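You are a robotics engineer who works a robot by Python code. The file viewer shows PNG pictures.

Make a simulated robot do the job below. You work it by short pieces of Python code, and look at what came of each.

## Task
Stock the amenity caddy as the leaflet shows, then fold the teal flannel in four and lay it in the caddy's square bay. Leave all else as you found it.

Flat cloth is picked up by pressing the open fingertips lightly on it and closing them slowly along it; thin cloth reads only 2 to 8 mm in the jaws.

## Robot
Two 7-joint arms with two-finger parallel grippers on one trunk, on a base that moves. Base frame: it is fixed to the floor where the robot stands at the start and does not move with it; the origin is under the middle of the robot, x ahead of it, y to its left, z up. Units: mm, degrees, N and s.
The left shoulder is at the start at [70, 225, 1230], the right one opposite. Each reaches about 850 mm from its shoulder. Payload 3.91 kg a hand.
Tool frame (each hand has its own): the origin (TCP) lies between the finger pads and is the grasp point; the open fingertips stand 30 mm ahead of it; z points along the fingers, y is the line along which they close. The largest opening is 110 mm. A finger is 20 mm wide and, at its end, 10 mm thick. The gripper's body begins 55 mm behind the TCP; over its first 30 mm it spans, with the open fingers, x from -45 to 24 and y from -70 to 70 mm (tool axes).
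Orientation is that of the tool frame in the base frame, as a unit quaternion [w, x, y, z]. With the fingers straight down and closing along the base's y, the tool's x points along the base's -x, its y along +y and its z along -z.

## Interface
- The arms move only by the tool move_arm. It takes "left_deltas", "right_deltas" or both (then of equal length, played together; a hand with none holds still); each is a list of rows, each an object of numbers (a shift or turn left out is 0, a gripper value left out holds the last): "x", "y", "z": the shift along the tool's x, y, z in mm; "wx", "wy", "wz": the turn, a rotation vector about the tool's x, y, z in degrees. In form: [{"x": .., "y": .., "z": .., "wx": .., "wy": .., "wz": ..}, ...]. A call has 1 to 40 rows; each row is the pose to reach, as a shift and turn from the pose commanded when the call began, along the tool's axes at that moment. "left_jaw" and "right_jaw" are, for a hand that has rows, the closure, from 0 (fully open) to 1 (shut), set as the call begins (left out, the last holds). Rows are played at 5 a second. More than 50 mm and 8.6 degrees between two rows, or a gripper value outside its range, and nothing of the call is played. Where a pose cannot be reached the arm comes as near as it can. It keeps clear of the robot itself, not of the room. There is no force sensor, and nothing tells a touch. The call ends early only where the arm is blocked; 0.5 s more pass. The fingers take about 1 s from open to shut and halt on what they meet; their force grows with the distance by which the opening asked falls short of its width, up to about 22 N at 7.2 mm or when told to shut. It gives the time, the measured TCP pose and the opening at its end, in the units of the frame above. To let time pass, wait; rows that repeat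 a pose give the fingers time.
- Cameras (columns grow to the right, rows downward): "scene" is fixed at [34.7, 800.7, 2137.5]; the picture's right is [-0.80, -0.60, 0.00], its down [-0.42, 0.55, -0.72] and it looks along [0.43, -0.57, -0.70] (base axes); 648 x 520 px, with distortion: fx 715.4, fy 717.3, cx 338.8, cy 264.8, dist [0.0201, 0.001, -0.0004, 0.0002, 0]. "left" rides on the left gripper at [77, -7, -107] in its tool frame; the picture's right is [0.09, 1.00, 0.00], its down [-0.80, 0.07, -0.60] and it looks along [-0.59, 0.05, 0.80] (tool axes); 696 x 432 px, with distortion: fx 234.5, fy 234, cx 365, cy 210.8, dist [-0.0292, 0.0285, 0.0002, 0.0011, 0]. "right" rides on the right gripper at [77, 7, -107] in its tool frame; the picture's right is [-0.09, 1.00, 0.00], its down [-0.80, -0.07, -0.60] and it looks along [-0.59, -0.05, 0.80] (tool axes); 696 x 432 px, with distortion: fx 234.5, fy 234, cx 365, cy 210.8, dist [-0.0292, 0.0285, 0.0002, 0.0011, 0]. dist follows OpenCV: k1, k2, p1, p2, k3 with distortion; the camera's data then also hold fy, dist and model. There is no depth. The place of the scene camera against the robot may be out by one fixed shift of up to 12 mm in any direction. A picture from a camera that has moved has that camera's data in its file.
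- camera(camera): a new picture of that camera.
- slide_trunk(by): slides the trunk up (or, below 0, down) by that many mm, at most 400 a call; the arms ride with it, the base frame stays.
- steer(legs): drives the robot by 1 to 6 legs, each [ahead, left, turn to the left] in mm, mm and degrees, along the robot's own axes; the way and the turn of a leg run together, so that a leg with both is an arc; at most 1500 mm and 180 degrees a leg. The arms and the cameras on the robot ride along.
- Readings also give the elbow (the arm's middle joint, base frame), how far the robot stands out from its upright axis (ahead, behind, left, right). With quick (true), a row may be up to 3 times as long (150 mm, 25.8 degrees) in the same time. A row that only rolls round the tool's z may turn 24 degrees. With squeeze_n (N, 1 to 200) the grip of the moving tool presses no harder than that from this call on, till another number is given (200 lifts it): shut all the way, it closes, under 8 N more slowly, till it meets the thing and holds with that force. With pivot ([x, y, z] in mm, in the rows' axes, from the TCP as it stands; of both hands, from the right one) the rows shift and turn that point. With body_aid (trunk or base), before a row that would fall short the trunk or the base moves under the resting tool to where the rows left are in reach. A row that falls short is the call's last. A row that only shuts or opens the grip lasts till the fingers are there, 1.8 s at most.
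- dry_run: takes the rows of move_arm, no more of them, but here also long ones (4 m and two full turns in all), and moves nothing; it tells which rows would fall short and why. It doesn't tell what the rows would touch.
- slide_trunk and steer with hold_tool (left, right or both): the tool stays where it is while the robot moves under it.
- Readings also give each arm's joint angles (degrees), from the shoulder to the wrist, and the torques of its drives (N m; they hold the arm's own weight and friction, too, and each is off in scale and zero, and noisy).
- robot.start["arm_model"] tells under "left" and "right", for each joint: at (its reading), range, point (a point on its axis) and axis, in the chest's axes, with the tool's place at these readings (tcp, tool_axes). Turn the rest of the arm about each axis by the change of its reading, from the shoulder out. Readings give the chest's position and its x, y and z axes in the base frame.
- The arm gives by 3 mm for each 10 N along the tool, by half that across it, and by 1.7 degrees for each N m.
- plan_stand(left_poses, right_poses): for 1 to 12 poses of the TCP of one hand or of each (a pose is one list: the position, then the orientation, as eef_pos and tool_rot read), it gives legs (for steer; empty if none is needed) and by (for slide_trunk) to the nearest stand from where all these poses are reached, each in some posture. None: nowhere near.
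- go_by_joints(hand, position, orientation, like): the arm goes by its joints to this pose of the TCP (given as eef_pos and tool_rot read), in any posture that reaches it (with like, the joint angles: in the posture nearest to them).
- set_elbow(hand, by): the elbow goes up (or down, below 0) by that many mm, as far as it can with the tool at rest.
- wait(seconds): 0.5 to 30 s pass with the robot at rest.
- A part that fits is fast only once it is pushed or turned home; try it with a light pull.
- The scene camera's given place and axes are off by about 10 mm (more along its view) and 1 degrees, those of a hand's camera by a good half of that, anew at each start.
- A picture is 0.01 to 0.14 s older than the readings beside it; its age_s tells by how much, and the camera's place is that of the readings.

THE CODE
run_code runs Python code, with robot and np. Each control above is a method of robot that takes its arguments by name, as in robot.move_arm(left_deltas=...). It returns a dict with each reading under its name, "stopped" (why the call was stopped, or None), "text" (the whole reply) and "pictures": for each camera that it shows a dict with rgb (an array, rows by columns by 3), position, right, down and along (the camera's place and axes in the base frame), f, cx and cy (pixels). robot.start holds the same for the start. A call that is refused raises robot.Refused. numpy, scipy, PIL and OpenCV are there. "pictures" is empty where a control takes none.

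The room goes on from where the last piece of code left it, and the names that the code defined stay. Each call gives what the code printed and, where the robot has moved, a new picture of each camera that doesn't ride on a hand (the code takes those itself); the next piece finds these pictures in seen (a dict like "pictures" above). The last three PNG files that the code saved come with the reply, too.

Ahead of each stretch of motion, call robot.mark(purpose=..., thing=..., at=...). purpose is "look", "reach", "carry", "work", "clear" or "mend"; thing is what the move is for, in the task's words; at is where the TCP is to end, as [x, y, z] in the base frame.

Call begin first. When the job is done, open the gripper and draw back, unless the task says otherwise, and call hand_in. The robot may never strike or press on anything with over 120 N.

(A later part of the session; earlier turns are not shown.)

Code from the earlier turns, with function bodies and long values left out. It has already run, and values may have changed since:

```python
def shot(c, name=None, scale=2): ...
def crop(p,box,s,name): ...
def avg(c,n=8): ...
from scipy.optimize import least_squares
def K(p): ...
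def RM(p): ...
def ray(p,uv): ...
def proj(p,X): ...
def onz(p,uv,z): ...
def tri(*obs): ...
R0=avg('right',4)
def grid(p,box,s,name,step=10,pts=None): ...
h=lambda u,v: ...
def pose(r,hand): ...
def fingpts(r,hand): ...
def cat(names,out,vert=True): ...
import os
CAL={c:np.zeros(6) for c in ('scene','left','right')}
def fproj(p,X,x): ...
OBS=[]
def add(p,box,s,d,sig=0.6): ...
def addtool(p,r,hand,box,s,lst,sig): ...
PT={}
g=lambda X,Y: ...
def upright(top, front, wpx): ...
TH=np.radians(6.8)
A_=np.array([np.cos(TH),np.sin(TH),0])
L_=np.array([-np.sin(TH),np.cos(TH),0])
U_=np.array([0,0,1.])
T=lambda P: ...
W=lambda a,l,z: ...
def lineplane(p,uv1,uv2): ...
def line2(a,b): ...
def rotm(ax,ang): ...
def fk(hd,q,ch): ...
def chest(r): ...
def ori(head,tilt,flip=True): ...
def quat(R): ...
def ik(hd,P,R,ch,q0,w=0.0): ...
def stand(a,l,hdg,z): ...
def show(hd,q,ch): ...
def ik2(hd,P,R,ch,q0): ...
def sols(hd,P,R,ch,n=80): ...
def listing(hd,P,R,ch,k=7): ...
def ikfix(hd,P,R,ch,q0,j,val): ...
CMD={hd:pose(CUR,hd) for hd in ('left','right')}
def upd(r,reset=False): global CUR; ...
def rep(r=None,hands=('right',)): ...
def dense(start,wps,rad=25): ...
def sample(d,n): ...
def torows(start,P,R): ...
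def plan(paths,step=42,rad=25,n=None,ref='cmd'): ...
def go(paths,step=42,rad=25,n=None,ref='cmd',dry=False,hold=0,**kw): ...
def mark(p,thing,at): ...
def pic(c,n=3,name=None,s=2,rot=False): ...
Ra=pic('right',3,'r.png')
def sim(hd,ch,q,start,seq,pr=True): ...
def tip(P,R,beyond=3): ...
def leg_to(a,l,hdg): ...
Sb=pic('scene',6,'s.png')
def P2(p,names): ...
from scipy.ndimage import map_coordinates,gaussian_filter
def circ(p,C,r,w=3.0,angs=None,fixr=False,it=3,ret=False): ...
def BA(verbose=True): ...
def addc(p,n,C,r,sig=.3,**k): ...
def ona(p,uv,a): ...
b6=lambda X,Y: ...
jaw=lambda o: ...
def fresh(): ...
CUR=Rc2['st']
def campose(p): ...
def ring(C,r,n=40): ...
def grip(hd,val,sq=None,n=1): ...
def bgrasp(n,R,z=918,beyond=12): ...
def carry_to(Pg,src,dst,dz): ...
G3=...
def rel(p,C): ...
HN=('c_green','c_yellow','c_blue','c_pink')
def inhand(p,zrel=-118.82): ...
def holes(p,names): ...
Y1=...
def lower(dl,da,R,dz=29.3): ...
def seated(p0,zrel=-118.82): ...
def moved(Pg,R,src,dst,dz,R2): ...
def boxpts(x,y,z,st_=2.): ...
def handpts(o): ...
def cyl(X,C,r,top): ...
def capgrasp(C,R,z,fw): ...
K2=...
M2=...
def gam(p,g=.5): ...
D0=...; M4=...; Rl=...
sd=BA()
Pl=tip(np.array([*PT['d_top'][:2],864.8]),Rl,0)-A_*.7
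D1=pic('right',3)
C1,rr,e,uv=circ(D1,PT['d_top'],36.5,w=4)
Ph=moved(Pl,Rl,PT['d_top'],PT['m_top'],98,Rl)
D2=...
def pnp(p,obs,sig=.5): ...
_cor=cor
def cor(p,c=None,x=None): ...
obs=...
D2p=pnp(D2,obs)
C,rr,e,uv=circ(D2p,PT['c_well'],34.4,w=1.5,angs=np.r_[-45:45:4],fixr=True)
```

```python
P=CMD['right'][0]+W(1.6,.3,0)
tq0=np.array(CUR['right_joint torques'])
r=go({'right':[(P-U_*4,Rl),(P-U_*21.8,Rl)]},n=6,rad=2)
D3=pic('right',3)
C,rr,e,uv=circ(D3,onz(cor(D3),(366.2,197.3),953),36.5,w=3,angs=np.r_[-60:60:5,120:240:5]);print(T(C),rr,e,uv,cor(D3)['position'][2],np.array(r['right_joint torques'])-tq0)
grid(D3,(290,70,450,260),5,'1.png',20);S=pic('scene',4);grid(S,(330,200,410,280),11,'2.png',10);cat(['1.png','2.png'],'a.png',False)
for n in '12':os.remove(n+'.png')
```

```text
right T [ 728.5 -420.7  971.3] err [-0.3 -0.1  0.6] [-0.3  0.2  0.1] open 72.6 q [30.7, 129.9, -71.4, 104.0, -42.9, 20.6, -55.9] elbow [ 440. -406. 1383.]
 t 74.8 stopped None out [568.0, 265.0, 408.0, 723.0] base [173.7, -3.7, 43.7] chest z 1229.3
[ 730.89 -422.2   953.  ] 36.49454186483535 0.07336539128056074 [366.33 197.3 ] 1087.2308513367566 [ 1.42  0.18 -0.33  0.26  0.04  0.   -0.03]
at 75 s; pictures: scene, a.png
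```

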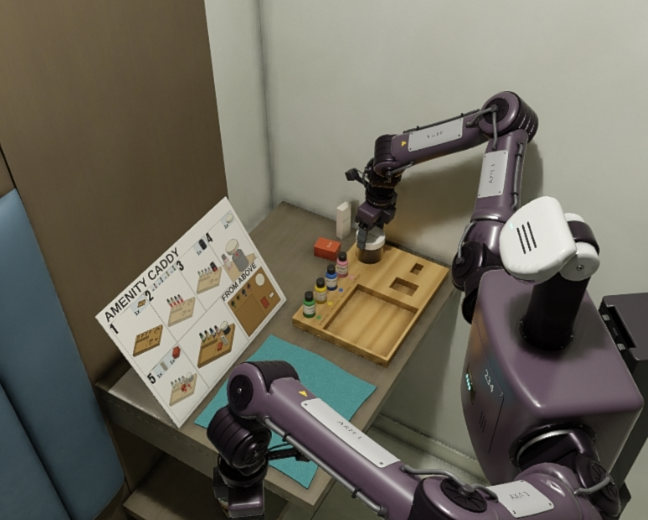

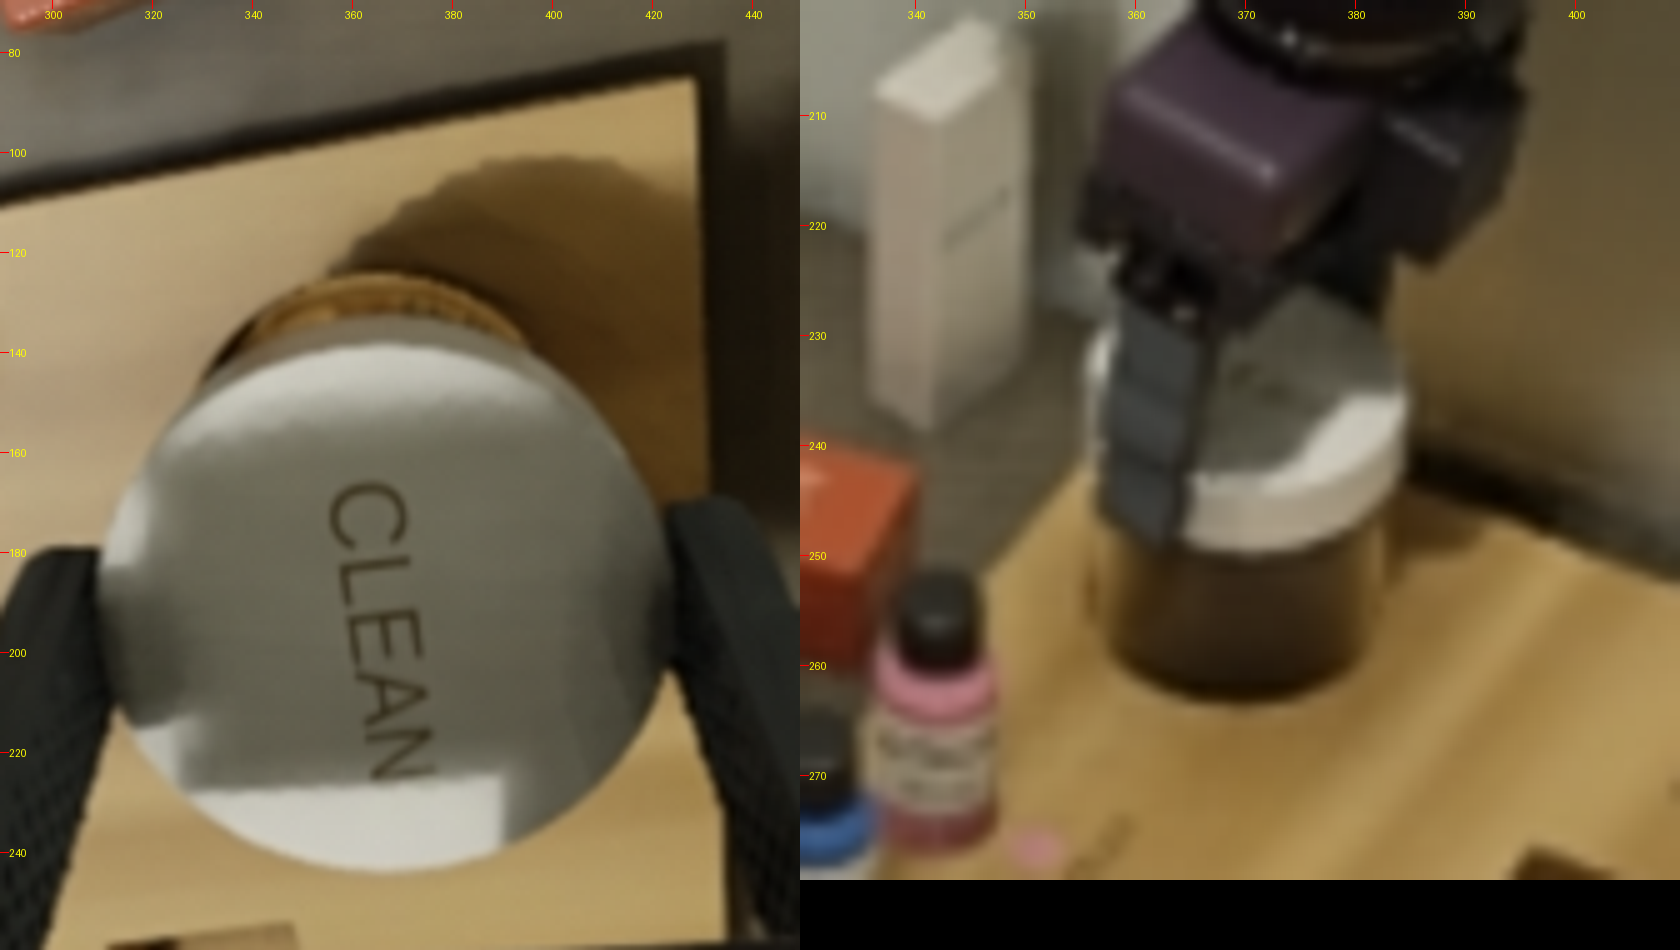

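```python
mark('work','tumbler lid',CMD['right'][0]-U_*3)
tq0=np.array(CUR['right_joint torques'])
r=go({'right':[(CMD['right'][0]-U_*3,Rl)]},n=2)
D4=pic('right',3)
C,rr,e,uv=circ(D4,onz(cor(D4),(366.2,197.3),951),36.5,w=3,angs=np.r_[-60:60:5,120:240:5]);print(T(C),rr,e,uv,cor(D4)['position'][2],np.array(r['right_joint torques'])-tq0)
for p in (D2,D3,D4): print(circ(p,PT['c_pdot'],6,w=3)[3],proj(cor(p),PT['c_pdot']))
```

```text
right T [ 729.1 -422.5  969.9] err [ 0.3 -1.9  2.2] [-0.1  0.2  0.1] open 72.6 q [30.7, 129.5, -71.6, 103.7, -42.6, 20.5, -56.0] elbow [ 441. -406. 1385.]
 t 75.5 stopped None out [567.0, 265.0, 409.0, 723.0] base [173.7, -3.7, 43.7] chest z 1229.4
[ 732.73 -421.93  951.  ] 36.45617893125141 0.08335910075052055 [366.27 197.3 ] 1085.0345102956817 [-1.19 -0.11 -0.37 -0.57 -0.1  -0.08 -0.02]
[271.41 169.46] [[271.82 169.16]]
[264.21 181.73] [[264.   179.55]]
[264.03 182.86] [[264.31 181.92]]
at 75 s; pictures: scene
```

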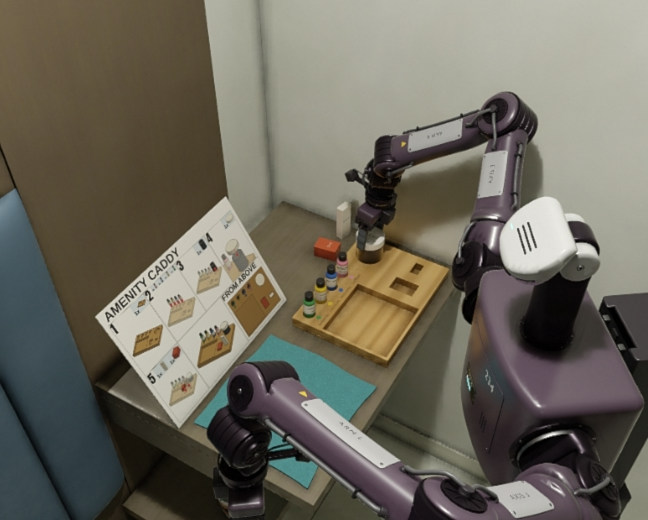

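```python
Kc=W(843.9,-480.9,958);Ks=W(605.7,-436.4,886.2);Sc_=W(842.4,-394.0,892.2);Ss=W(605.7,-364.5,886.2)
P=CMD['right'][0]
for tl in (36,):
    Rk=ori(-99.5,tl);Rk2=ori(-90,tl);Pk=tip(Kc-U_*17,Rk,13);Pk2=moved(Pk,Rk,Kc,Ks,5,Rk2)
    for hs,ts in ((-81,8),(9,5)):
        Rs=ori(hs,ts);Rs2=ori(hs-9,ts);Ps=tip(Sc_-U_*8,Rs,0);Ps2=moved(Ps,Rs,Sc_,Ss,5,Rs2)
        seq=[('up',P+U_*40,Rl),('mid',W(800,-440,1020),ori(-55,25)),('overK',Pk+U_*55,Rk),('K',Pk,Rk),('up',Pk+U_*105,Rk),('overKs',Pk2+U_*100,Rk2),('Ks',Pk2,Rk2),('up',Pk2+U_*60,Rk2),('overS',Ps+U_*100,Rs),('S',Ps,Rs),('up',Ps+U_*105,Rs),('over',Ps2+U_*100,Rs2),('in',Ps2,Rs2)]
        print(tl,hs);q=sim('right',chest(CUR),np.array(CUR['right_joint angles']),CMD['right'],seq)
```

```text
36 -81
up       e 0 minl -408 q [ 30. 133. -67. 104. -46.  24. -56.] marg 14 elbow [ 428. -401. 1399.] w5 [ 678. -390. 1261.] w6 [ 703. -418. 1196.]
mid      e 0 minl -408 q [ 27. 121. -53.  97. -62.   0.  -7.] marg 22 elbow [ 475. -407. 1362.] w5 [ 736. -348. 1260.] w6 [ 754. -374. 1192.]
overK    e 0 minl -406 q [-39. 113.   3.  58. -83.   3.  25.] marg 1 elbow [ 598. -330. 1308.] w5 [ 870. -315. 1222.] w6 [ 864. -361. 1163.]
K        e 0 minl -330 q [-52. 112.   7.  57. -76.   5.  29.] marg 8 elbow [ 610. -321. 1286.] w5 [ 869. -313. 1166.] w6 [ 864. -361. 1108.]
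up       e 0 minl -330 q [-32. 120.  -8.  60. -83.  11.  24.] marg 1 elbow [ 593. -316. 1344.] w5 [ 867. -307. 1265.] w6 [ 864. -361. 1213.]
overKs   e 0 minl -380 q [ 29. 143. -56. 132. -77.  -1.  44.] marg 4 elbow [ 396. -380. 1434.] w5 [ 607. -272. 1275.] w6 [ 606. -315. 1213.]
Ks       e 0 minl -397 q [ 23. 127. -66. 128. -70. -16.  52.] marg 14 elbow [ 463. -397. 1387.] w5 [ 622. -283. 1179.] w6 [ 606. -315. 1113.]
up       e 0 minl -397 q [ 27. 137. -60. 132. -74.  -7.  48.] marg 10 elbow [ 422. -388. 1419.] w5 [ 613. -276. 1237.] w6 [ 606. -315. 1173.]
overS    e 0 minl -397 q [ -3. 109. -17.  71. -79.  16.   8.] marg 5 elbow [ 552. -377. 1319.] w5 [ 830. -334. 1270.] w6 [ 838. -364. 1202.]
S        e 0 minl -381 q [-18.  99.  -9.  68. -70.  10.  10.] marg 14 elbow [ 565. -380. 1268.] w5 [ 832. -341. 1173.] w6 [ 837. -364. 1102.]
up       e 0 minl -381 q [ -3. 109. -16.  70. -79.  16.   8.] marg 5 elbow [ 551. -377. 1321.] w5 [ 830. -334. 1275.] w6 [ 838. -364. 1207.]
over     e 0 minl -420 q [ 47. 141. -66. 131. -69.  14.  36.] marg 6 elbow [ 355. -418. 1387.] w5 [ 595. -309. 1277.] w6 [ 606. -334. 1207.]
in       e 0 minl -432 q [ 46. 130. -82. 127. -57.  -1.  37.] marg 17 elbow [ 406. -432. 1354.] w5 [ 606. -324. 1181.] w6 [ 606. -334. 1107.]
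36 9
up       e 0 minl -408 q [ 30. 133. -67. 104. -46.  24. -56.] marg 14 elbow [ 428. -401. 1399.] w5 [ 678. -390. 1261.] w6 [ 703. -418. 1196.]
mid      e 0 minl -408 q [ 27. 121. -53.  97. -62.   0.  -7.] marg 22 elbow [ 475. -407. 1362.] w5 [ 736. -348. 1260.] w6 [ 754. -374. 1192.]
overK    e 0 minl -406 q [-39. 113.   3.  58. -83.   3.  25.] marg 1 elbow [ 598. -330. 1308.] w5 [ 870. -315. 1222.] w6 [ 864. -361. 1163.]
K        e 0 minl -330 q [-52. 112.   7.  57. -76.   5.  29.] marg 8 elbow [ 610. -321. 1286.] w5 [ 869. -313. 1166.] w6 [ 864. -361. 1108.]
up       e 0 minl -330 q [-32. 120.  -8.  60. -83.  11.  24.] marg 1 elbow [ 593. -316. 1344.] w5 [ 867. -307. 1265.] w6 [ 864. -361. 1213.]
overKs   e 0 minl -380 q [ 29. 143. -56. 132. -77.  -1.  44.] marg 4 elbow [ 396. -380. 1434.] w5 [ 607. -272. 1275.] w6 [ 606. -315. 1213.]
Ks       e 0 minl -397 q [ 23. 127. -66. 128. -70. -16.  52.] marg 14 elbow [ 463. -397. 1387.] w5 [ 622. -283. 1179.] w6 [ 606. -315. 1113.]
up       e 0 minl -397 q [ 27. 137. -60. 132. -74.  -7.  48.] marg 10 elbow [ 422. -388. 1419.] w5 [ 613. -276. 1237.] w6 [ 606. -315. 1173.]
overS    e 0 minl -395 q [  1. 120. -38.  78. -54.  35. -71.] marg 27 elbow [ 532. -368. 1367.] w5 [ 798. -360. 1263.] w6 [ 823. -397. 1203.]
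S        e 0 minl -379 q [ -6. 108. -35.  74. -48.  26. -71.] marg 36 elbow [ 554. -379. 1310.] w5 [ 802. -368. 1169.] w6 [ 823. -397. 1103.]
up       e 0 minl -379 q [  0. 120. -38.  78. -54.  36. -71.] marg 27 elbow [ 531. -366. 1370.] w5 [ 798. -359. 1268.] w6 [ 823. -397. 1208.]
over     e 0 minl -430 q [ 60. 146. -73. 130. -68.  15. -62.] marg 1 elbow [ 308. -430. 1353.] w5 [ 571. -347. 1279.] w6 [ 587. -365. 1208.]
in       e 0 minl -446 q [ 62. 137. -93. 126. -55.   1. -64.] marg 10 elbow [ 346. -446. 1325.] w5 [ 579. -363. 1183.] w6 [ 587. -365. 1108.]
at 75 s; pictures: none, as the robot has not moved
```

```python
def handpts(o):
    f=[]
    for s in (-1,1):
        f+=[boxpts((-10,10),(s*o/2,s*(o/2+10)),(5,30),3),boxpts((-10,10),(s*o/2,s*(o/2+19)),(-55,5),5)]
    return np.vstack(f),boxpts((-45,24),(-70,70),(-85,-55),10),np.vstack([boxpts((62,108),(-18,32),(-142,-95),12),boxpts((-55,50),(-55,55),(-200,-85),20)])
def check(hd,wp,o,obst=(),**k):
    s0,S=plan({hd:wp},n=30,rad=k.get('rad',16));H=np.vstack(handpts(o));m={}
    for p,R in zip(*S[hd]):
        X=p+H@R.T;m['wall']=min(m.get('wall',1e9),(X@L_).min()+523)
        for n,C,rr,top in obst: m[n]=min(m.get(n,1e9),cyl(X,C,rr,top))
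    print({k:round(float(v),1) for k,v in m.items()})
OB=[('lid',PT['m_top'],36.6,953)]+[(n,PT[n],14,952) for n in HN]
P=CMD['right'][0].copy()
Rk=ori(-99.5,36);Rk2=ori(-90,36);Pk=tip(Kc-U_*17,Rk,13)
wp=[(P+U_*42,Rl),(W(795,-432,1020),ori(-55,25)),(Pk+U_*52,Rk)]
check('right',wp,86,OB+[('carton',Kc,20,958)])
d=go({'right':wp},dry=True,rad=16)
if 'every row' in d['text']:
    mark('clear','tumbler lid',P+U_*42)
    grip('right',jaw(84))
    mark('reach','dental kit carton',Pk)
    r=go({'right':wp},rad=16)
    N0=pic('right',3,'r.png')
    grid(N0,(280,120,480,270),6,'a.png',20,P2(N0,['k_fl','k_fr','k_nl','k_nr']))
```

```text
{'wall': 17.8, 'lid': 6.0, 'c_green': 176.9, 'c_yellow': 125.4, 'c_blue': 74.8, 'c_pink': 28.3, 'carton': 25.3}
17 rows: every row is in reach
right T [ 728.7 -420.2  968.6] err [-0.2  0.4  0.9] [-0.1  0.2  0.1] open 84.4 q [30.6, 129.4, -71.6, 103.8, -42.6, 20.4, -55.9] elbow [ 441. -406. 1385.]
 t 76.2 stopped None out [568.0, 265.0, 408.0, 723.0] base [173.7, -3.7, 43.7] chest z 1229.3
right T [ 846.4 -471.5 1007. ] err [ 0.9 -0.5  0.2] [-0.2  0.  -0.2] open 84.4 q [-36.3, 116.2, -6.0, 61.7, -78.5, 8.0, 28.5] elbow [ 598. -322. 1323.]
 t 79.9 stopped None out [568.0, 265.0, 409.0, 818.0] base [173.7, -3.7, 43.7] chest z 1231.2
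at 80 s; pictures: scene, r.png, a.png
```

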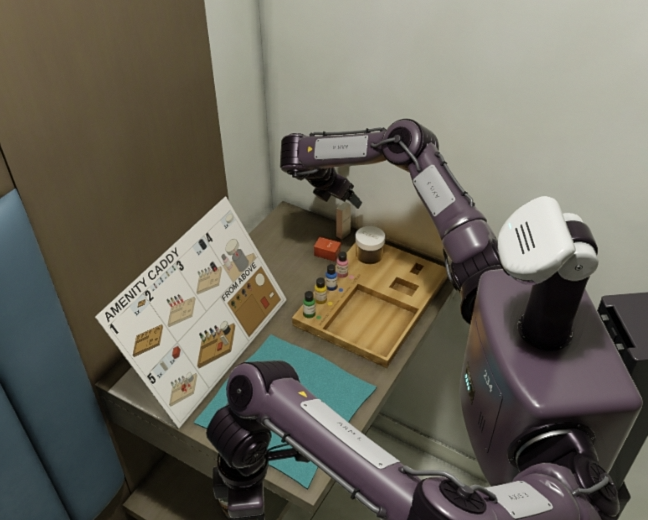

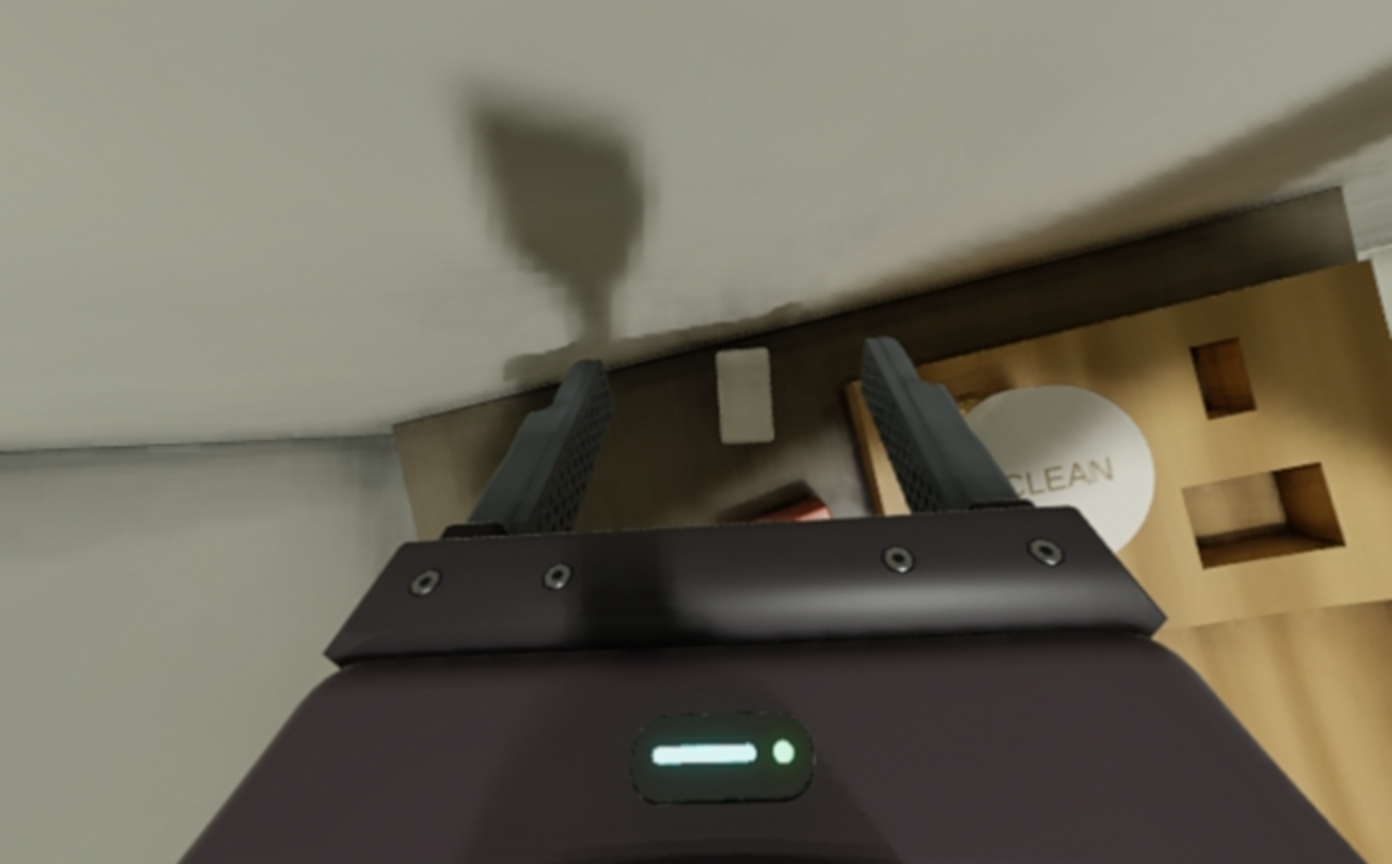

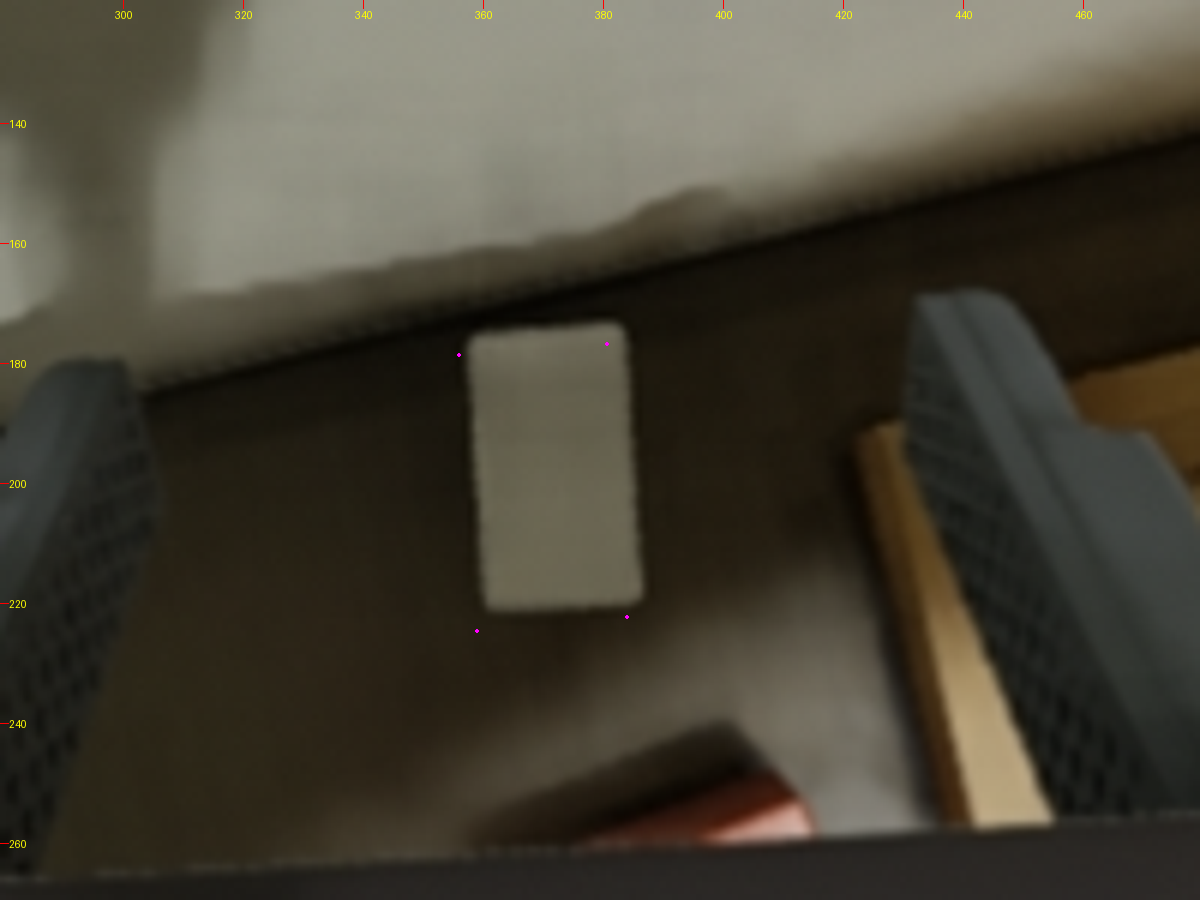

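```python
def rect(p,C,yaw,sa,sl,w=4,it=3,sides=(0,1,2,3),fix=False,span=.8):
    """horizontal rectangle: size sa along (ahead turned by yaw), sl across; sides 0 far,1 left,2 near,3 right"""
    pc=cor(p);img=p['rgb'].astype(float);x=np.array([C[0],C[1],yaw,sa,sl],float);z=C[2]
    def geo(x):
        t=np.radians(x[2])+TH;u=np.array([np.cos(t),np.sin(t),0]);v=np.array([-np.sin(t),np.cos(t),0])
        return [(u,x[3]/2,v,x[4]/2),(v,x[4]/2,u,x[3]/2),(-u,x[3]/2,v,x[4]/2),(-v,x[4]/2,u,x[3]/2)]
    for k in range(it):
        Q=[];c=np.array([x[0],x[1],z])
        for i in sides:
            n_,d,t_,e=geo(x)[i];X=c+n_*d+np.linspace(-span,span,13)[:,None]*e*t_
            uv=proj(pc,X);t=proj(pc,X+t_*.5)-uv;n=np.c_[t[:,1],-t[:,0]];n/=np.linalg.norm(n,axis=1)[:,None]
            s=np.arange(-w,w+.01,.1);Y=uv[:,None,:]+s[None,:,None]*n[:,None,:]
            pr=np.stack([map_coordinates(img[...,c_],[Y[...,1],Y[...,0]],order=3,mode='nearest') for c_ in range(3)],-1)
            gr=np.linalg.norm(np.gradient(pr,axis=1),axis=2);j=gr.argmax(1);ok=(j>0)&(j<len(s)-1)&(gr.max(1)>.4)
            Q+=[(i,onz(pc,e_,z)) for e_ in Y[np.arange(13),j][ok]]
        def res(y):
            g=geo(y);c=np.array([y[0],y[1],z]);return np.r_[[(q-c)@g[i][0]-g[i][1] for i,q in Q],(y[3:]-[sa,sl])*(10 if fix else .02)]
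        f=least_squares(res,x,loss='cauchy',f_scale=.4);x=f.x;w=max(2,w*.7)
    c=np.array([x[0],x[1],z]);print('rect',T(c).round(2),'yaw %.1f size %.1f x %.1f res %.2f n %d'%(x[2],x[3],x[4],np.median(abs(f.fun)),len(Q)),'px',proj(pc,c)[0]);return c,x[2],x[3],x[4]
c,yw,_,_=rect(N0,Kc+W(-2,-2,0),-9.5,19,35.5)
rect(N0,Ks+W(-2,-2,0),0,22,38.7,w=4);rect(N0,Ss+W(-2,-2,0),0,61.8,42.5,w=4)
print(T(circ(N0,[*PT['m_top'][:2],952],36.5,w=5,angs=np.arange(130,300,5))[0]),circ(N0,[*PT['m_top'][:2],952],36.5,w=5,angs=np.arange(130,300,5))[1])
off=Rk[:,1]@(c-cor(N0)['position'])+6.3;print('off',off,T(cor(N0)['position']))
```

```text
rect [ 842.01 -483.35  958.  ] yaw -9.7 size 20.6 x 36.5 res 0.08 n 52 px [371.9  197.56]
rect [ 602.52 -438.45  886.2 ] yaw 0.2 size 22.7 x 38.7 res 0.09 n 52 px [610.76 188.82]
rect [ 602.4  -366.08  886.2 ] yaw 0.2 size 62.8 x 42.8 res 0.11 n 52 px [629.17 257.6 ]
[ 731.58 -423.76  952.  ] 36.75261995719827
off 3.2080108538293497 [ 840.38 -474.36 1140.4 ]
at 80 s; pictures: none, as the robot has not moved
```

```python
f_=np.cross(U_,Rk[:,1]);f_*=np.sign(f_@Rk[:,2]);f_/=np.linalg.norm(f_)
Pk=Pk+Rk[:,1]*2.9+f_*1.5
r=go({'right':[(Pk+U_*35,Rk),(Pk,Rk)]},n=5,rad=8,right_jaw=jaw(40))
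N1=pic('right',3);zrelN=958-cor(N1)['position'][2]
c1,yw,_,_=rect(N1,onz(cor(N1),(365.5,200),958),-9.7,20.4,36.3,w=6);print(Rk[:,1]@(c1-cor(N1)['position']))
grip('right',1,12)
Kc2=Pk+Rk[:,2]*17
Ph=moved(Pk,Rk,Kc2,Ks,35,Rk2);mark('carry','dental kit carton',Ph-U_*30)
wp=[(Pk+U_*75+L_*8,Rk),(Pk+W(-25,22,108),Rk),(Ph+W(50,0,73),Rk2),(Ph+W(3,0,50),Rk2),(Ph,Rk2)]
d=go({'right':wp},dry=True,rad=16,step=38)
if 16<CUR['right_opening']<23 and 'every row' in d['text']:
    r=go({'right':wp},rad=16,step=38)
    N2=pic('right',4,'r.png')
```

```text
right T [ 842.9 -472.5  953.7] err [ 0.4 -0.5 -1.1] [-0.2  0.2  0.3] open 59.2 q [-46.4, 117.7, -8.0, 63.2, -68.2, 13.0, 35.8] elbow [ 612. -310. 1311.]
 t 81.4 stopped None out [567.0, 265.0, 409.0, 808.0] base [173.7, -3.7, 43.7] chest z 1231.3
rect [ 841.23 -483.13  958.  ] yaw -9.8 size 20.2 x 35.8 res 0.05 n 52 px [364.83 197.94]
-5.73265598431414
right T [ 843.1 -471.7  954.4] err [ 0.6  0.3 -0.4] [-0.3  0.2  0.1] open 19.4 q [-46.8, 117.9, -7.7, 63.0, -68.3, 13.2, 35.9] elbow [ 615. -307. 1308.]
 t 83.2 stopped None out [568.0, 265.0, 409.0, 794.0] base [173.7, -3.7, 43.7] chest z 1231.4
13 rows: every row is in reach
right T [ 607.  -426.6  988.3] err [ 1.3 -0.2 -1.5] [ 0.2  0.1 -0.3] open 19.3 q [20.9, 134.5, -62.6, 130.8, -67.2, -10.7, 50.7] elbow [ 450. -379. 1419.]
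 t 86.9 stopped None out [568.0, 265.0, 409.0, 617.0] base [173.7, -3.7, 43.7] chest z 1229.6
at 87 s; pictures: scene, r.png
```

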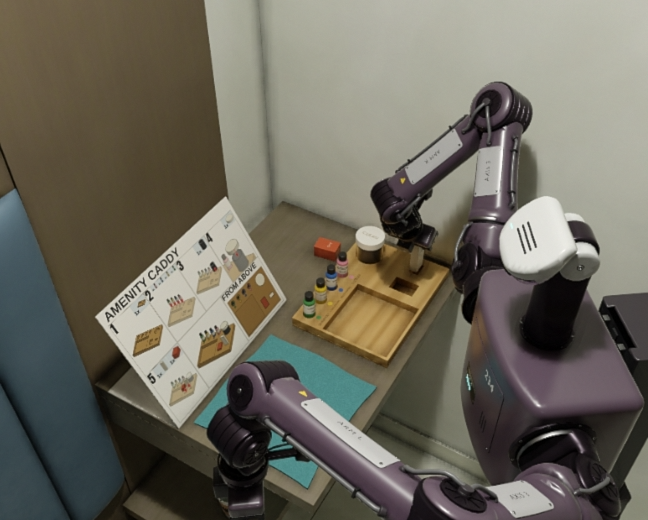

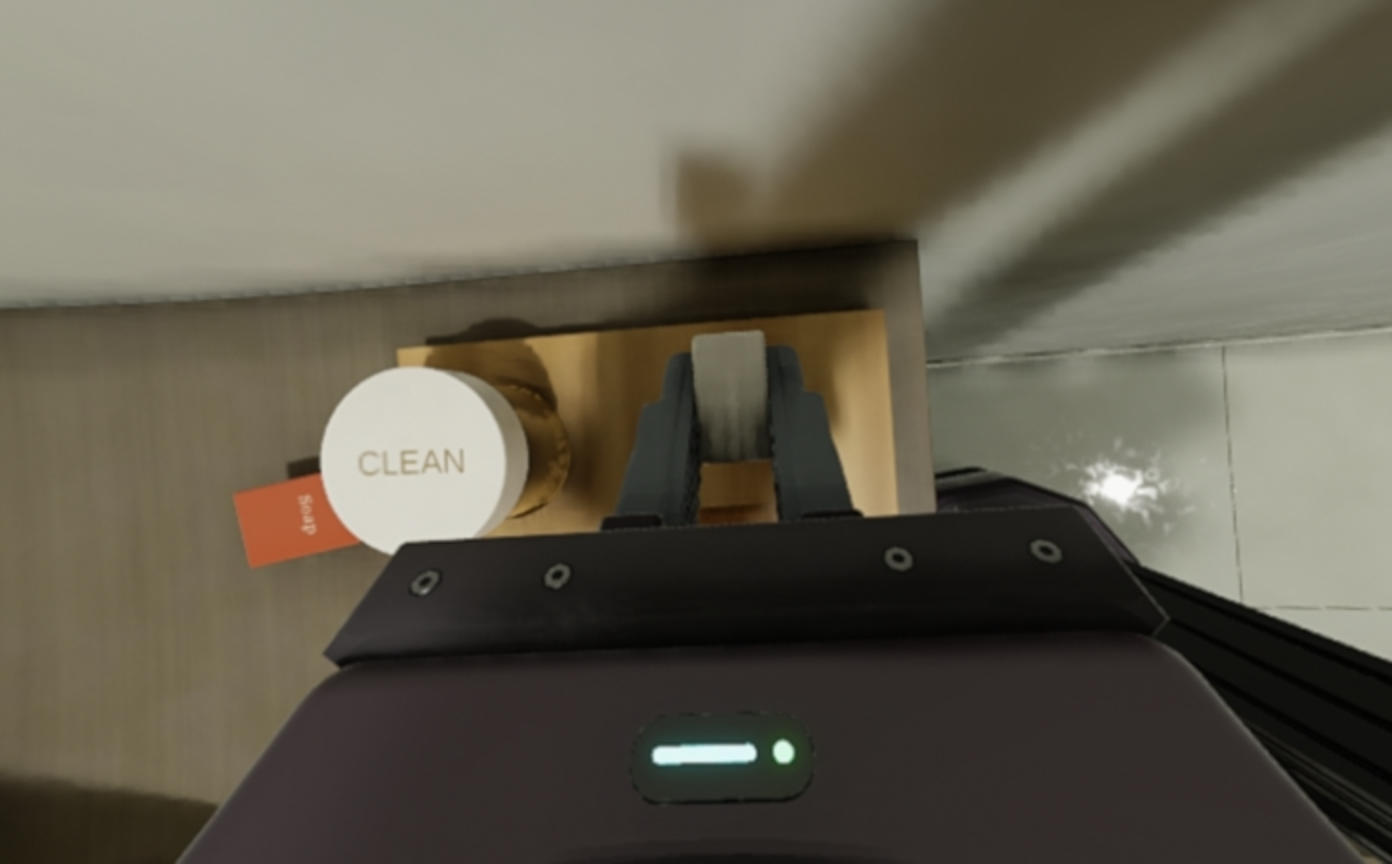

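```python
def edge(p,P0,P1_,w=4,n=15,ret=False):
    """table-frame points of the strongest colour edge near the horizontal segment P0-P1"""
    pc=cor(p);img=p['rgb'].astype(float);X=np.linspace(P0,P1_,n);t_=(P1_-P0)/np.linalg.norm(P1_-P0)
    uv=proj(pc,X);t=proj(pc,X+t_*.5)-uv;nn=np.c_[t[:,1],-t[:,0]];nn/=np.linalg.norm(nn,axis=1)[:,None]
    s=np.arange(-w,w+.01,.1);Y=uv[:,None,:]+s[None,:,None]*nn[:,None,:]
    pr=np.stack([map_coordinates(img[...,c_],[Y[...,1],Y[...,0]],order=3,mode='nearest') for c_ in range(3)],-1)
    j=np.linalg.norm(np.gradient(pr,axis=1),axis=2).argmax(1)
    Q=np.array([T(onz(pc,e_,P0[2])) for e_ in Y[np.arange(n),j]]);return Q if ret else np.median(Q,0)[:2].round(2)
zc=886.2
def refs(p):
    print(' right edge l',edge(p,W(545,-478.5,zc),W(570,-478.5,zc))[1],edge(p,W(650,-478.5,zc),W(690,-478.5,zc))[1],'near edge a',edge(p,W(534.5,-470,zc),W(534.5,-400,zc),w=5)[0],'soap slot right edge',edge(p,W(595,-385.7,zc),W(618,-385.7,zc),w=3.5)[1])
for p in (N0,N2,Ra,R0): refs(p)
print('far edge',edge(N2,W(787,-477,zc),W(787,-468,zc))[0])
for p in (Ra,R0,Sb): rect(p,Ss,0,62,42.5,w=3)
for p in (R0,Sb): rect(p,Ks,0,22,38.7,w=3)
zc2=cor(N2)['position'][2]+zrelN
c2,yw,_,_=rect(N2,onz(cor(N2),(365.5,198),zc2),0,20.2,35.8,w=5);print(rel(N2,c2),rel(N1,c1))
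grid(N2,(300,130,480,270),7,'a.png',20,proj(cor(N2),[PT[n] for n in PT if n[:2]=='c_']))
```

```text
right edge l -481.1 -480.93 near edge a 533.28 soap slot right edge -387.53
 right edge l -480.1 -480.12 near edge a 532.93 soap slot right edge -387.12
 right edge l -479.43 -480.11 near edge a 534.5 soap slot right edge -386.6
 right edge l -478.68 -478.5 near edge a 532.91 soap slot right edge -384.8
far edge 784.61
rect [ 605.17 -365.31  886.2 ] yaw 0.2 size 62.4 x 42.1 res 0.11 n 52 px [327.91  35.73]
rect [ 604.16 -363.75  886.2 ] yaw 0.2 size 62.2 x 42.0 res 0.21 n 52 px [406.89 185.99]
rect [ 605.54 -364.2   886.2 ] yaw -0.3 size 62.2 x 41.9 res 0.16 n 52 px [403.58 286.02]
rect [ 604.39 -435.86  886.2 ] yaw 0.7 size 22.1 x 37.8 res 0.22 n 52 px [367.6  192.82]
rect [ 605.51 -436.04  886.2 ] yaw -1.1 size 22.2 x 38.0 res 0.03 n 52 px [416.29 268.41]
rect [ 606.75 -437.16  992.99] yaw 0.4 size 19.9 x 35.6 res 0.14 n 52 px [365.55 198.11]
[   5.34   -5.48 -128.49] [   4.67   -6.81 -128.49]
at 87 s; pictures: a.png
```

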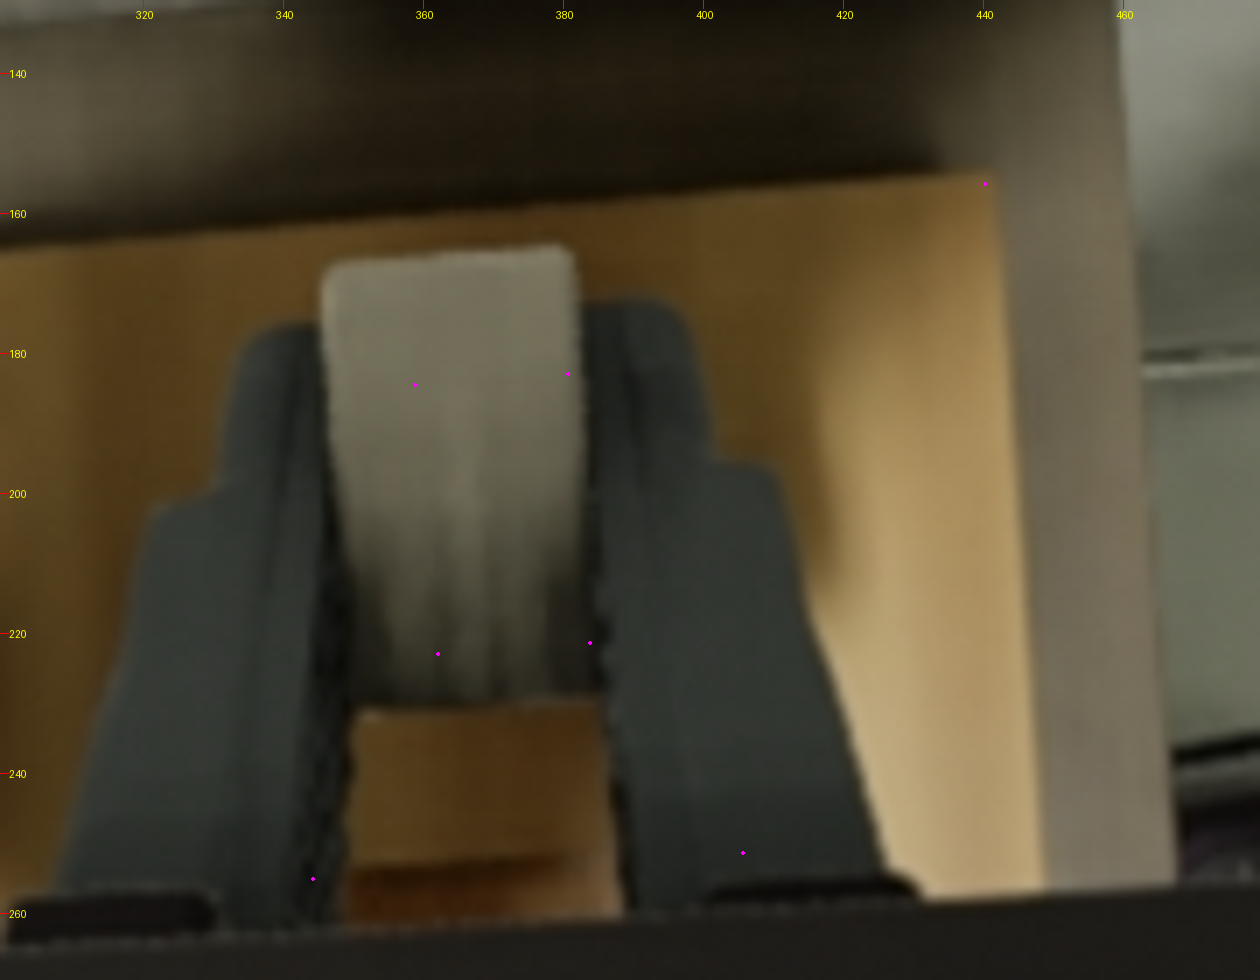

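```python
P=CMD['right'][0]+W(-2.9,-.6,0)
r=go({'right':[(P-U_*3,Rk2),(P-U_*30,Rk2)]},n=7,rad=2)
N3=pic('right',3);zc2=cor(N3)['position'][2]+zrelN
c3,yw,_,_=rect(N3,onz(cor(N3),(365.5,198),zc2),0,20.2,35.8,w=5);print(rel(N3,c3));refs(N3)
S=pic('scene',4);grid(S,(380,220,460,310),10,'a.png',10)
```

```text
right T [ 603.  -427.6  960.1] err [ 0.2 -0.6  0.3] [-0.1  0.1 -0. ] open 19.3 q [18.9, 129.9, -65.0, 129.6, -65.3, -15.2, 52.4] elbow [ 466. -386. 1401.]
 t 88.5 stopped None out [568.0, 265.0, 409.0, 615.0] base [173.7, -3.7, 43.7] chest z 1229.6
rect [ 602.39 -436.86  964.8 ] yaw 0.5 size 19.9 x 35.6 res 0.14 n 52 px [365.49 198.08]
[   5.39   -5.93 -128.49]
 right edge l -479.03 -479.04 near edge a 532.0 soap slot right edge -384.63
at 88 s; pictures: scene, a.png
```

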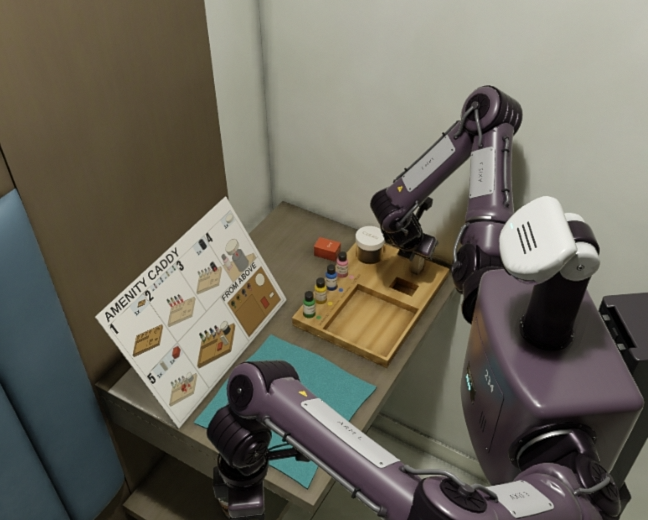

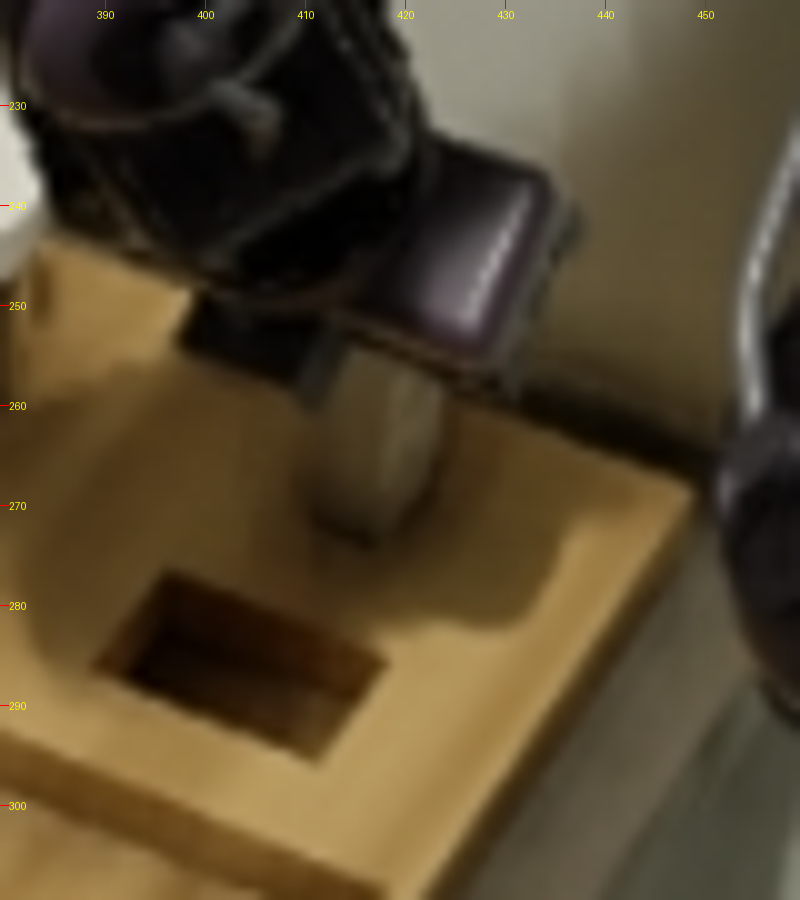

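```python
P=CMD['right'][0].copy()
Rs=ori(-81,8);Rs2=ori(-90,8);Ps=tip(Sc_-U_*7.5,Rs,0)+W(-1.5,-1,0)
wp=[(P+U_*62+L_*14,Rk2),(W(740,-400,1025),ori(-85,20)),(Ps+U_*95,Rs),(Ps+U_*40,Rs)]
check('right',wp+[(Ps,Rs)],74,OB+[('carton',Ks,18,963)])
d=go({'right':wp},dry=True,rad=16)
if 'every row' in d['text']:
    mark('clear','dental kit carton',P+U_*62)
    grip('right',jaw(74))
    mark('reach','soap',Ps)
    r=go({'right':wp},rad=16)
    Q0=pic('right',3,'r.png')
    c,yw,_,_=rect(Q0,Sc_+W(-1.5,-1,0),9.1,59.5,40,w=5);print(Rs[:,1]@(c-cor(Q0)['position'])+6.0,T(c-CMD['right'][0]),T(pose(CUR,'right')[0]))
```

```text
{'wall': 34.5, 'lid': 18.5, 'c_green': 155.6, 'c_yellow': 106.3, 'c_blue': 61.9, 'c_pink': 14.7, 'carton': 16.1}
11 rows: every row is in reach
right T [ 603.9 -428.4  959.4] err [ 1.1 -1.4 -0.4] [ 0.  -0.  -0.1] open 74.3 q [18.9, 130.0, -65.2, 129.6, -64.9, -15.4, 52.3] elbow [ 466. -386. 1401.]
 t 89.8 stopped None out [568.0, 265.0, 408.0, 632.0] base [173.7, -3.7, 43.7] chest z 1229.6
right T [ 840.4 -392.4  954.1] err [ 0.1 -1.5 -0.3] [0.  0.1 0.1] open 74.3 q [-6.4, 108.1, -24.2, 74.2, -66.6, 17.6, 13.8] elbow [ 557. -374. 1313.]
 t 92.9 stopped None out [568.0, 265.0, 409.0, 772.0] base [173.7, -3.7, 43.7] chest z 1230.5
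rect [ 840.4  -394.61  892.2 ] yaw 8.5 size 58.3 x 37.8 res 0.12 n 52 px [366.44 174.34]
-0.02565589764399423 [  0.16  -3.73 -62.21] [ 840.35 -392.36  954.1 ]
at 93 s; pictures: scene, r.png
```

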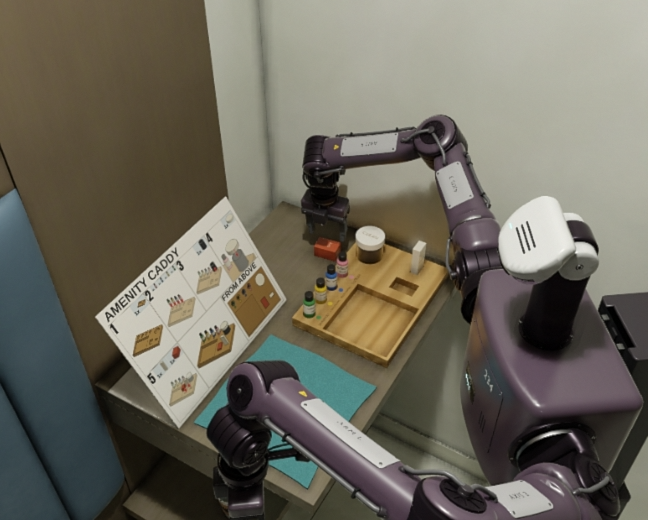

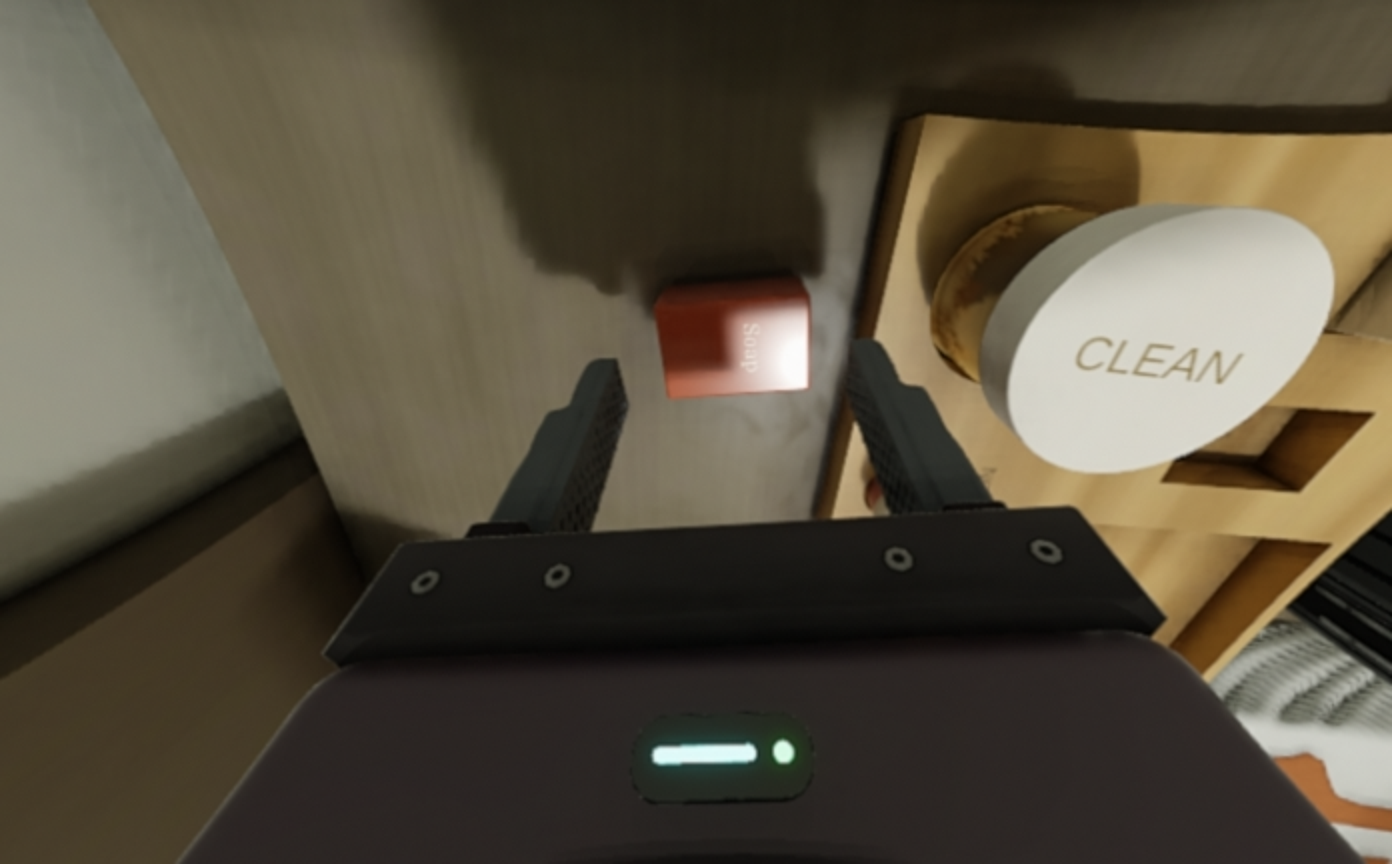

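```python
r=go({'right':[(Ps,Rs)]},n=4)
Q1=pic('right',3);zrelS=892.2-cor(Q1)['position'][2]
c1,yw,_,_=rect(Q1,Sc_+W(-1.5,-1,0),9,59.3,39.6,w=4)
grip('right',1,14)
src=Ps+Rs[:,2]*30
Ph=moved(Ps,Rs,src,Ss+W(-1.5,-1,0),34,Rs2);mark('carry','soap',Ph-U_*29)
wp=[(Ps+U_*85,Rs),(Ps+W(-35,8,106),Rs),(Ph+W(45,0,72),Rs2),(Ph+W(2,0,40),Rs2),(Ph,Rs2)]
q=sim('right',chest(CUR),np.array(CUR['right_joint angles']),CMD['right'],[('w',*w) for w in wp+[(Ph-U_*29,Rs2)]])
check('right',wp,60,OB+[('carton',Ks,18,963)])
d=go({'right':wp},dry=True,rad=16,step=38)
if 55<CUR['right_opening']<63 and 'every row' in d['text'] and T(fk('right',q,chest(CUR))[2][3])[1]>-434:
    r=go({'right':wp},rad=16,step=38)
    Q2=pic('right',4,'r.png')
```

```text
right T [ 841.6 -392.1  914.2] err [ 1.3 -1.2 -0.2] [0.1 0.1 0.2] open 74.3 q [-13.8, 103.6, -18.6, 71.7, -64.1, 14.6, 13.6] elbow [ 565. -376. 1290.]
 t 94.1 stopped None out [568.0, 265.0, 409.0, 772.0] base [173.7, -3.7, 43.7] chest z 1230.5
rect [ 839.6  -394.85  892.2 ] yaw 9.1 size 58.9 x 39.1 res 0.16 n 52 px [369.07 194.77]
right T [ 841.4 -392.2  913.8] err [ 1.1 -1.3 -0.6] [-0.5  0.1  0.1] open 59.4 q [-14.5, 103.6, -18.0, 71.8, -64.3, 14.3, 13.7] elbow [ 565. -376. 1290.]
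 t 95.5 stopped None out [568.0, 265.0, 409.0, 771.0] base [173.7, -3.7, 43.7] chest z 1230.5
w        e 0 minl -375 q [ -5. 112. -22.  74. -71.  20.  12.] marg 13 elbow [ 553. -371. 1332.] w5 [ 825. -331. 1254.] w6 [ 836. -365. 1188.]
w        e 0 minl -386 q [ 11. 116. -35.  85. -72.  20.  16.] marg 12 elbow [ 521. -386. 1354.] w5 [ 789. -324. 1275.] w6 [ 801. -357. 1209.]
w        e 0 minl -409 q [ 38. 137. -60. 123. -66.  16.  37.] marg 10 elbow [ 398. -409. 1399.] w5 [ 636. -308. 1277.] w6 [ 649. -335. 1209.]
w        e 0 minl -411 q [ 41. 140. -70. 131. -60.  10.  38.] marg 7 elbow [ 375. -411. 1398.] w5 [ 598. -314. 1248.] w6 [ 606. -335. 1177.]
w        e 0 minl -419 q [ 41. 135. -76. 129. -56.   4.  38.] marg 12 elbow [ 396. -419. 1383.] w5 [ 601. -320. 1210.] w6 [ 604. -335. 1137.]
w        e 0 minl -423 q [ 40. 131. -81. 128. -53.   0.  38.] marg 16 elbow [ 414. -423. 1371.] w5 [ 604. -324. 1182.] w6 [ 604. -335. 1108.]
{'wall': 34.5, 'lid': 21.6, 'c_green': 155.2, 'c_yellow': 107.5, 'c_blue': 63.3, 'c_pink': 17.3, 'carton': 45.5}
12 rows: every row is in reach
right T [ 604.2 -361.1  949.8] err [-0.   0.2  1.4] [-0.2 -0.1  0. ] open 59.4 q [40.2, 136.0, -76.4, 130.0, -54.9, 4.2, 38.2] elbow [ 394. -415. 1386.]
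 t 99.1 stopped None out [568.0, 265.0, 408.0, 599.0] base [173.7, -3.7, 43.7] chest z 1229.1
at 99 s; pictures: scene, r.png
```

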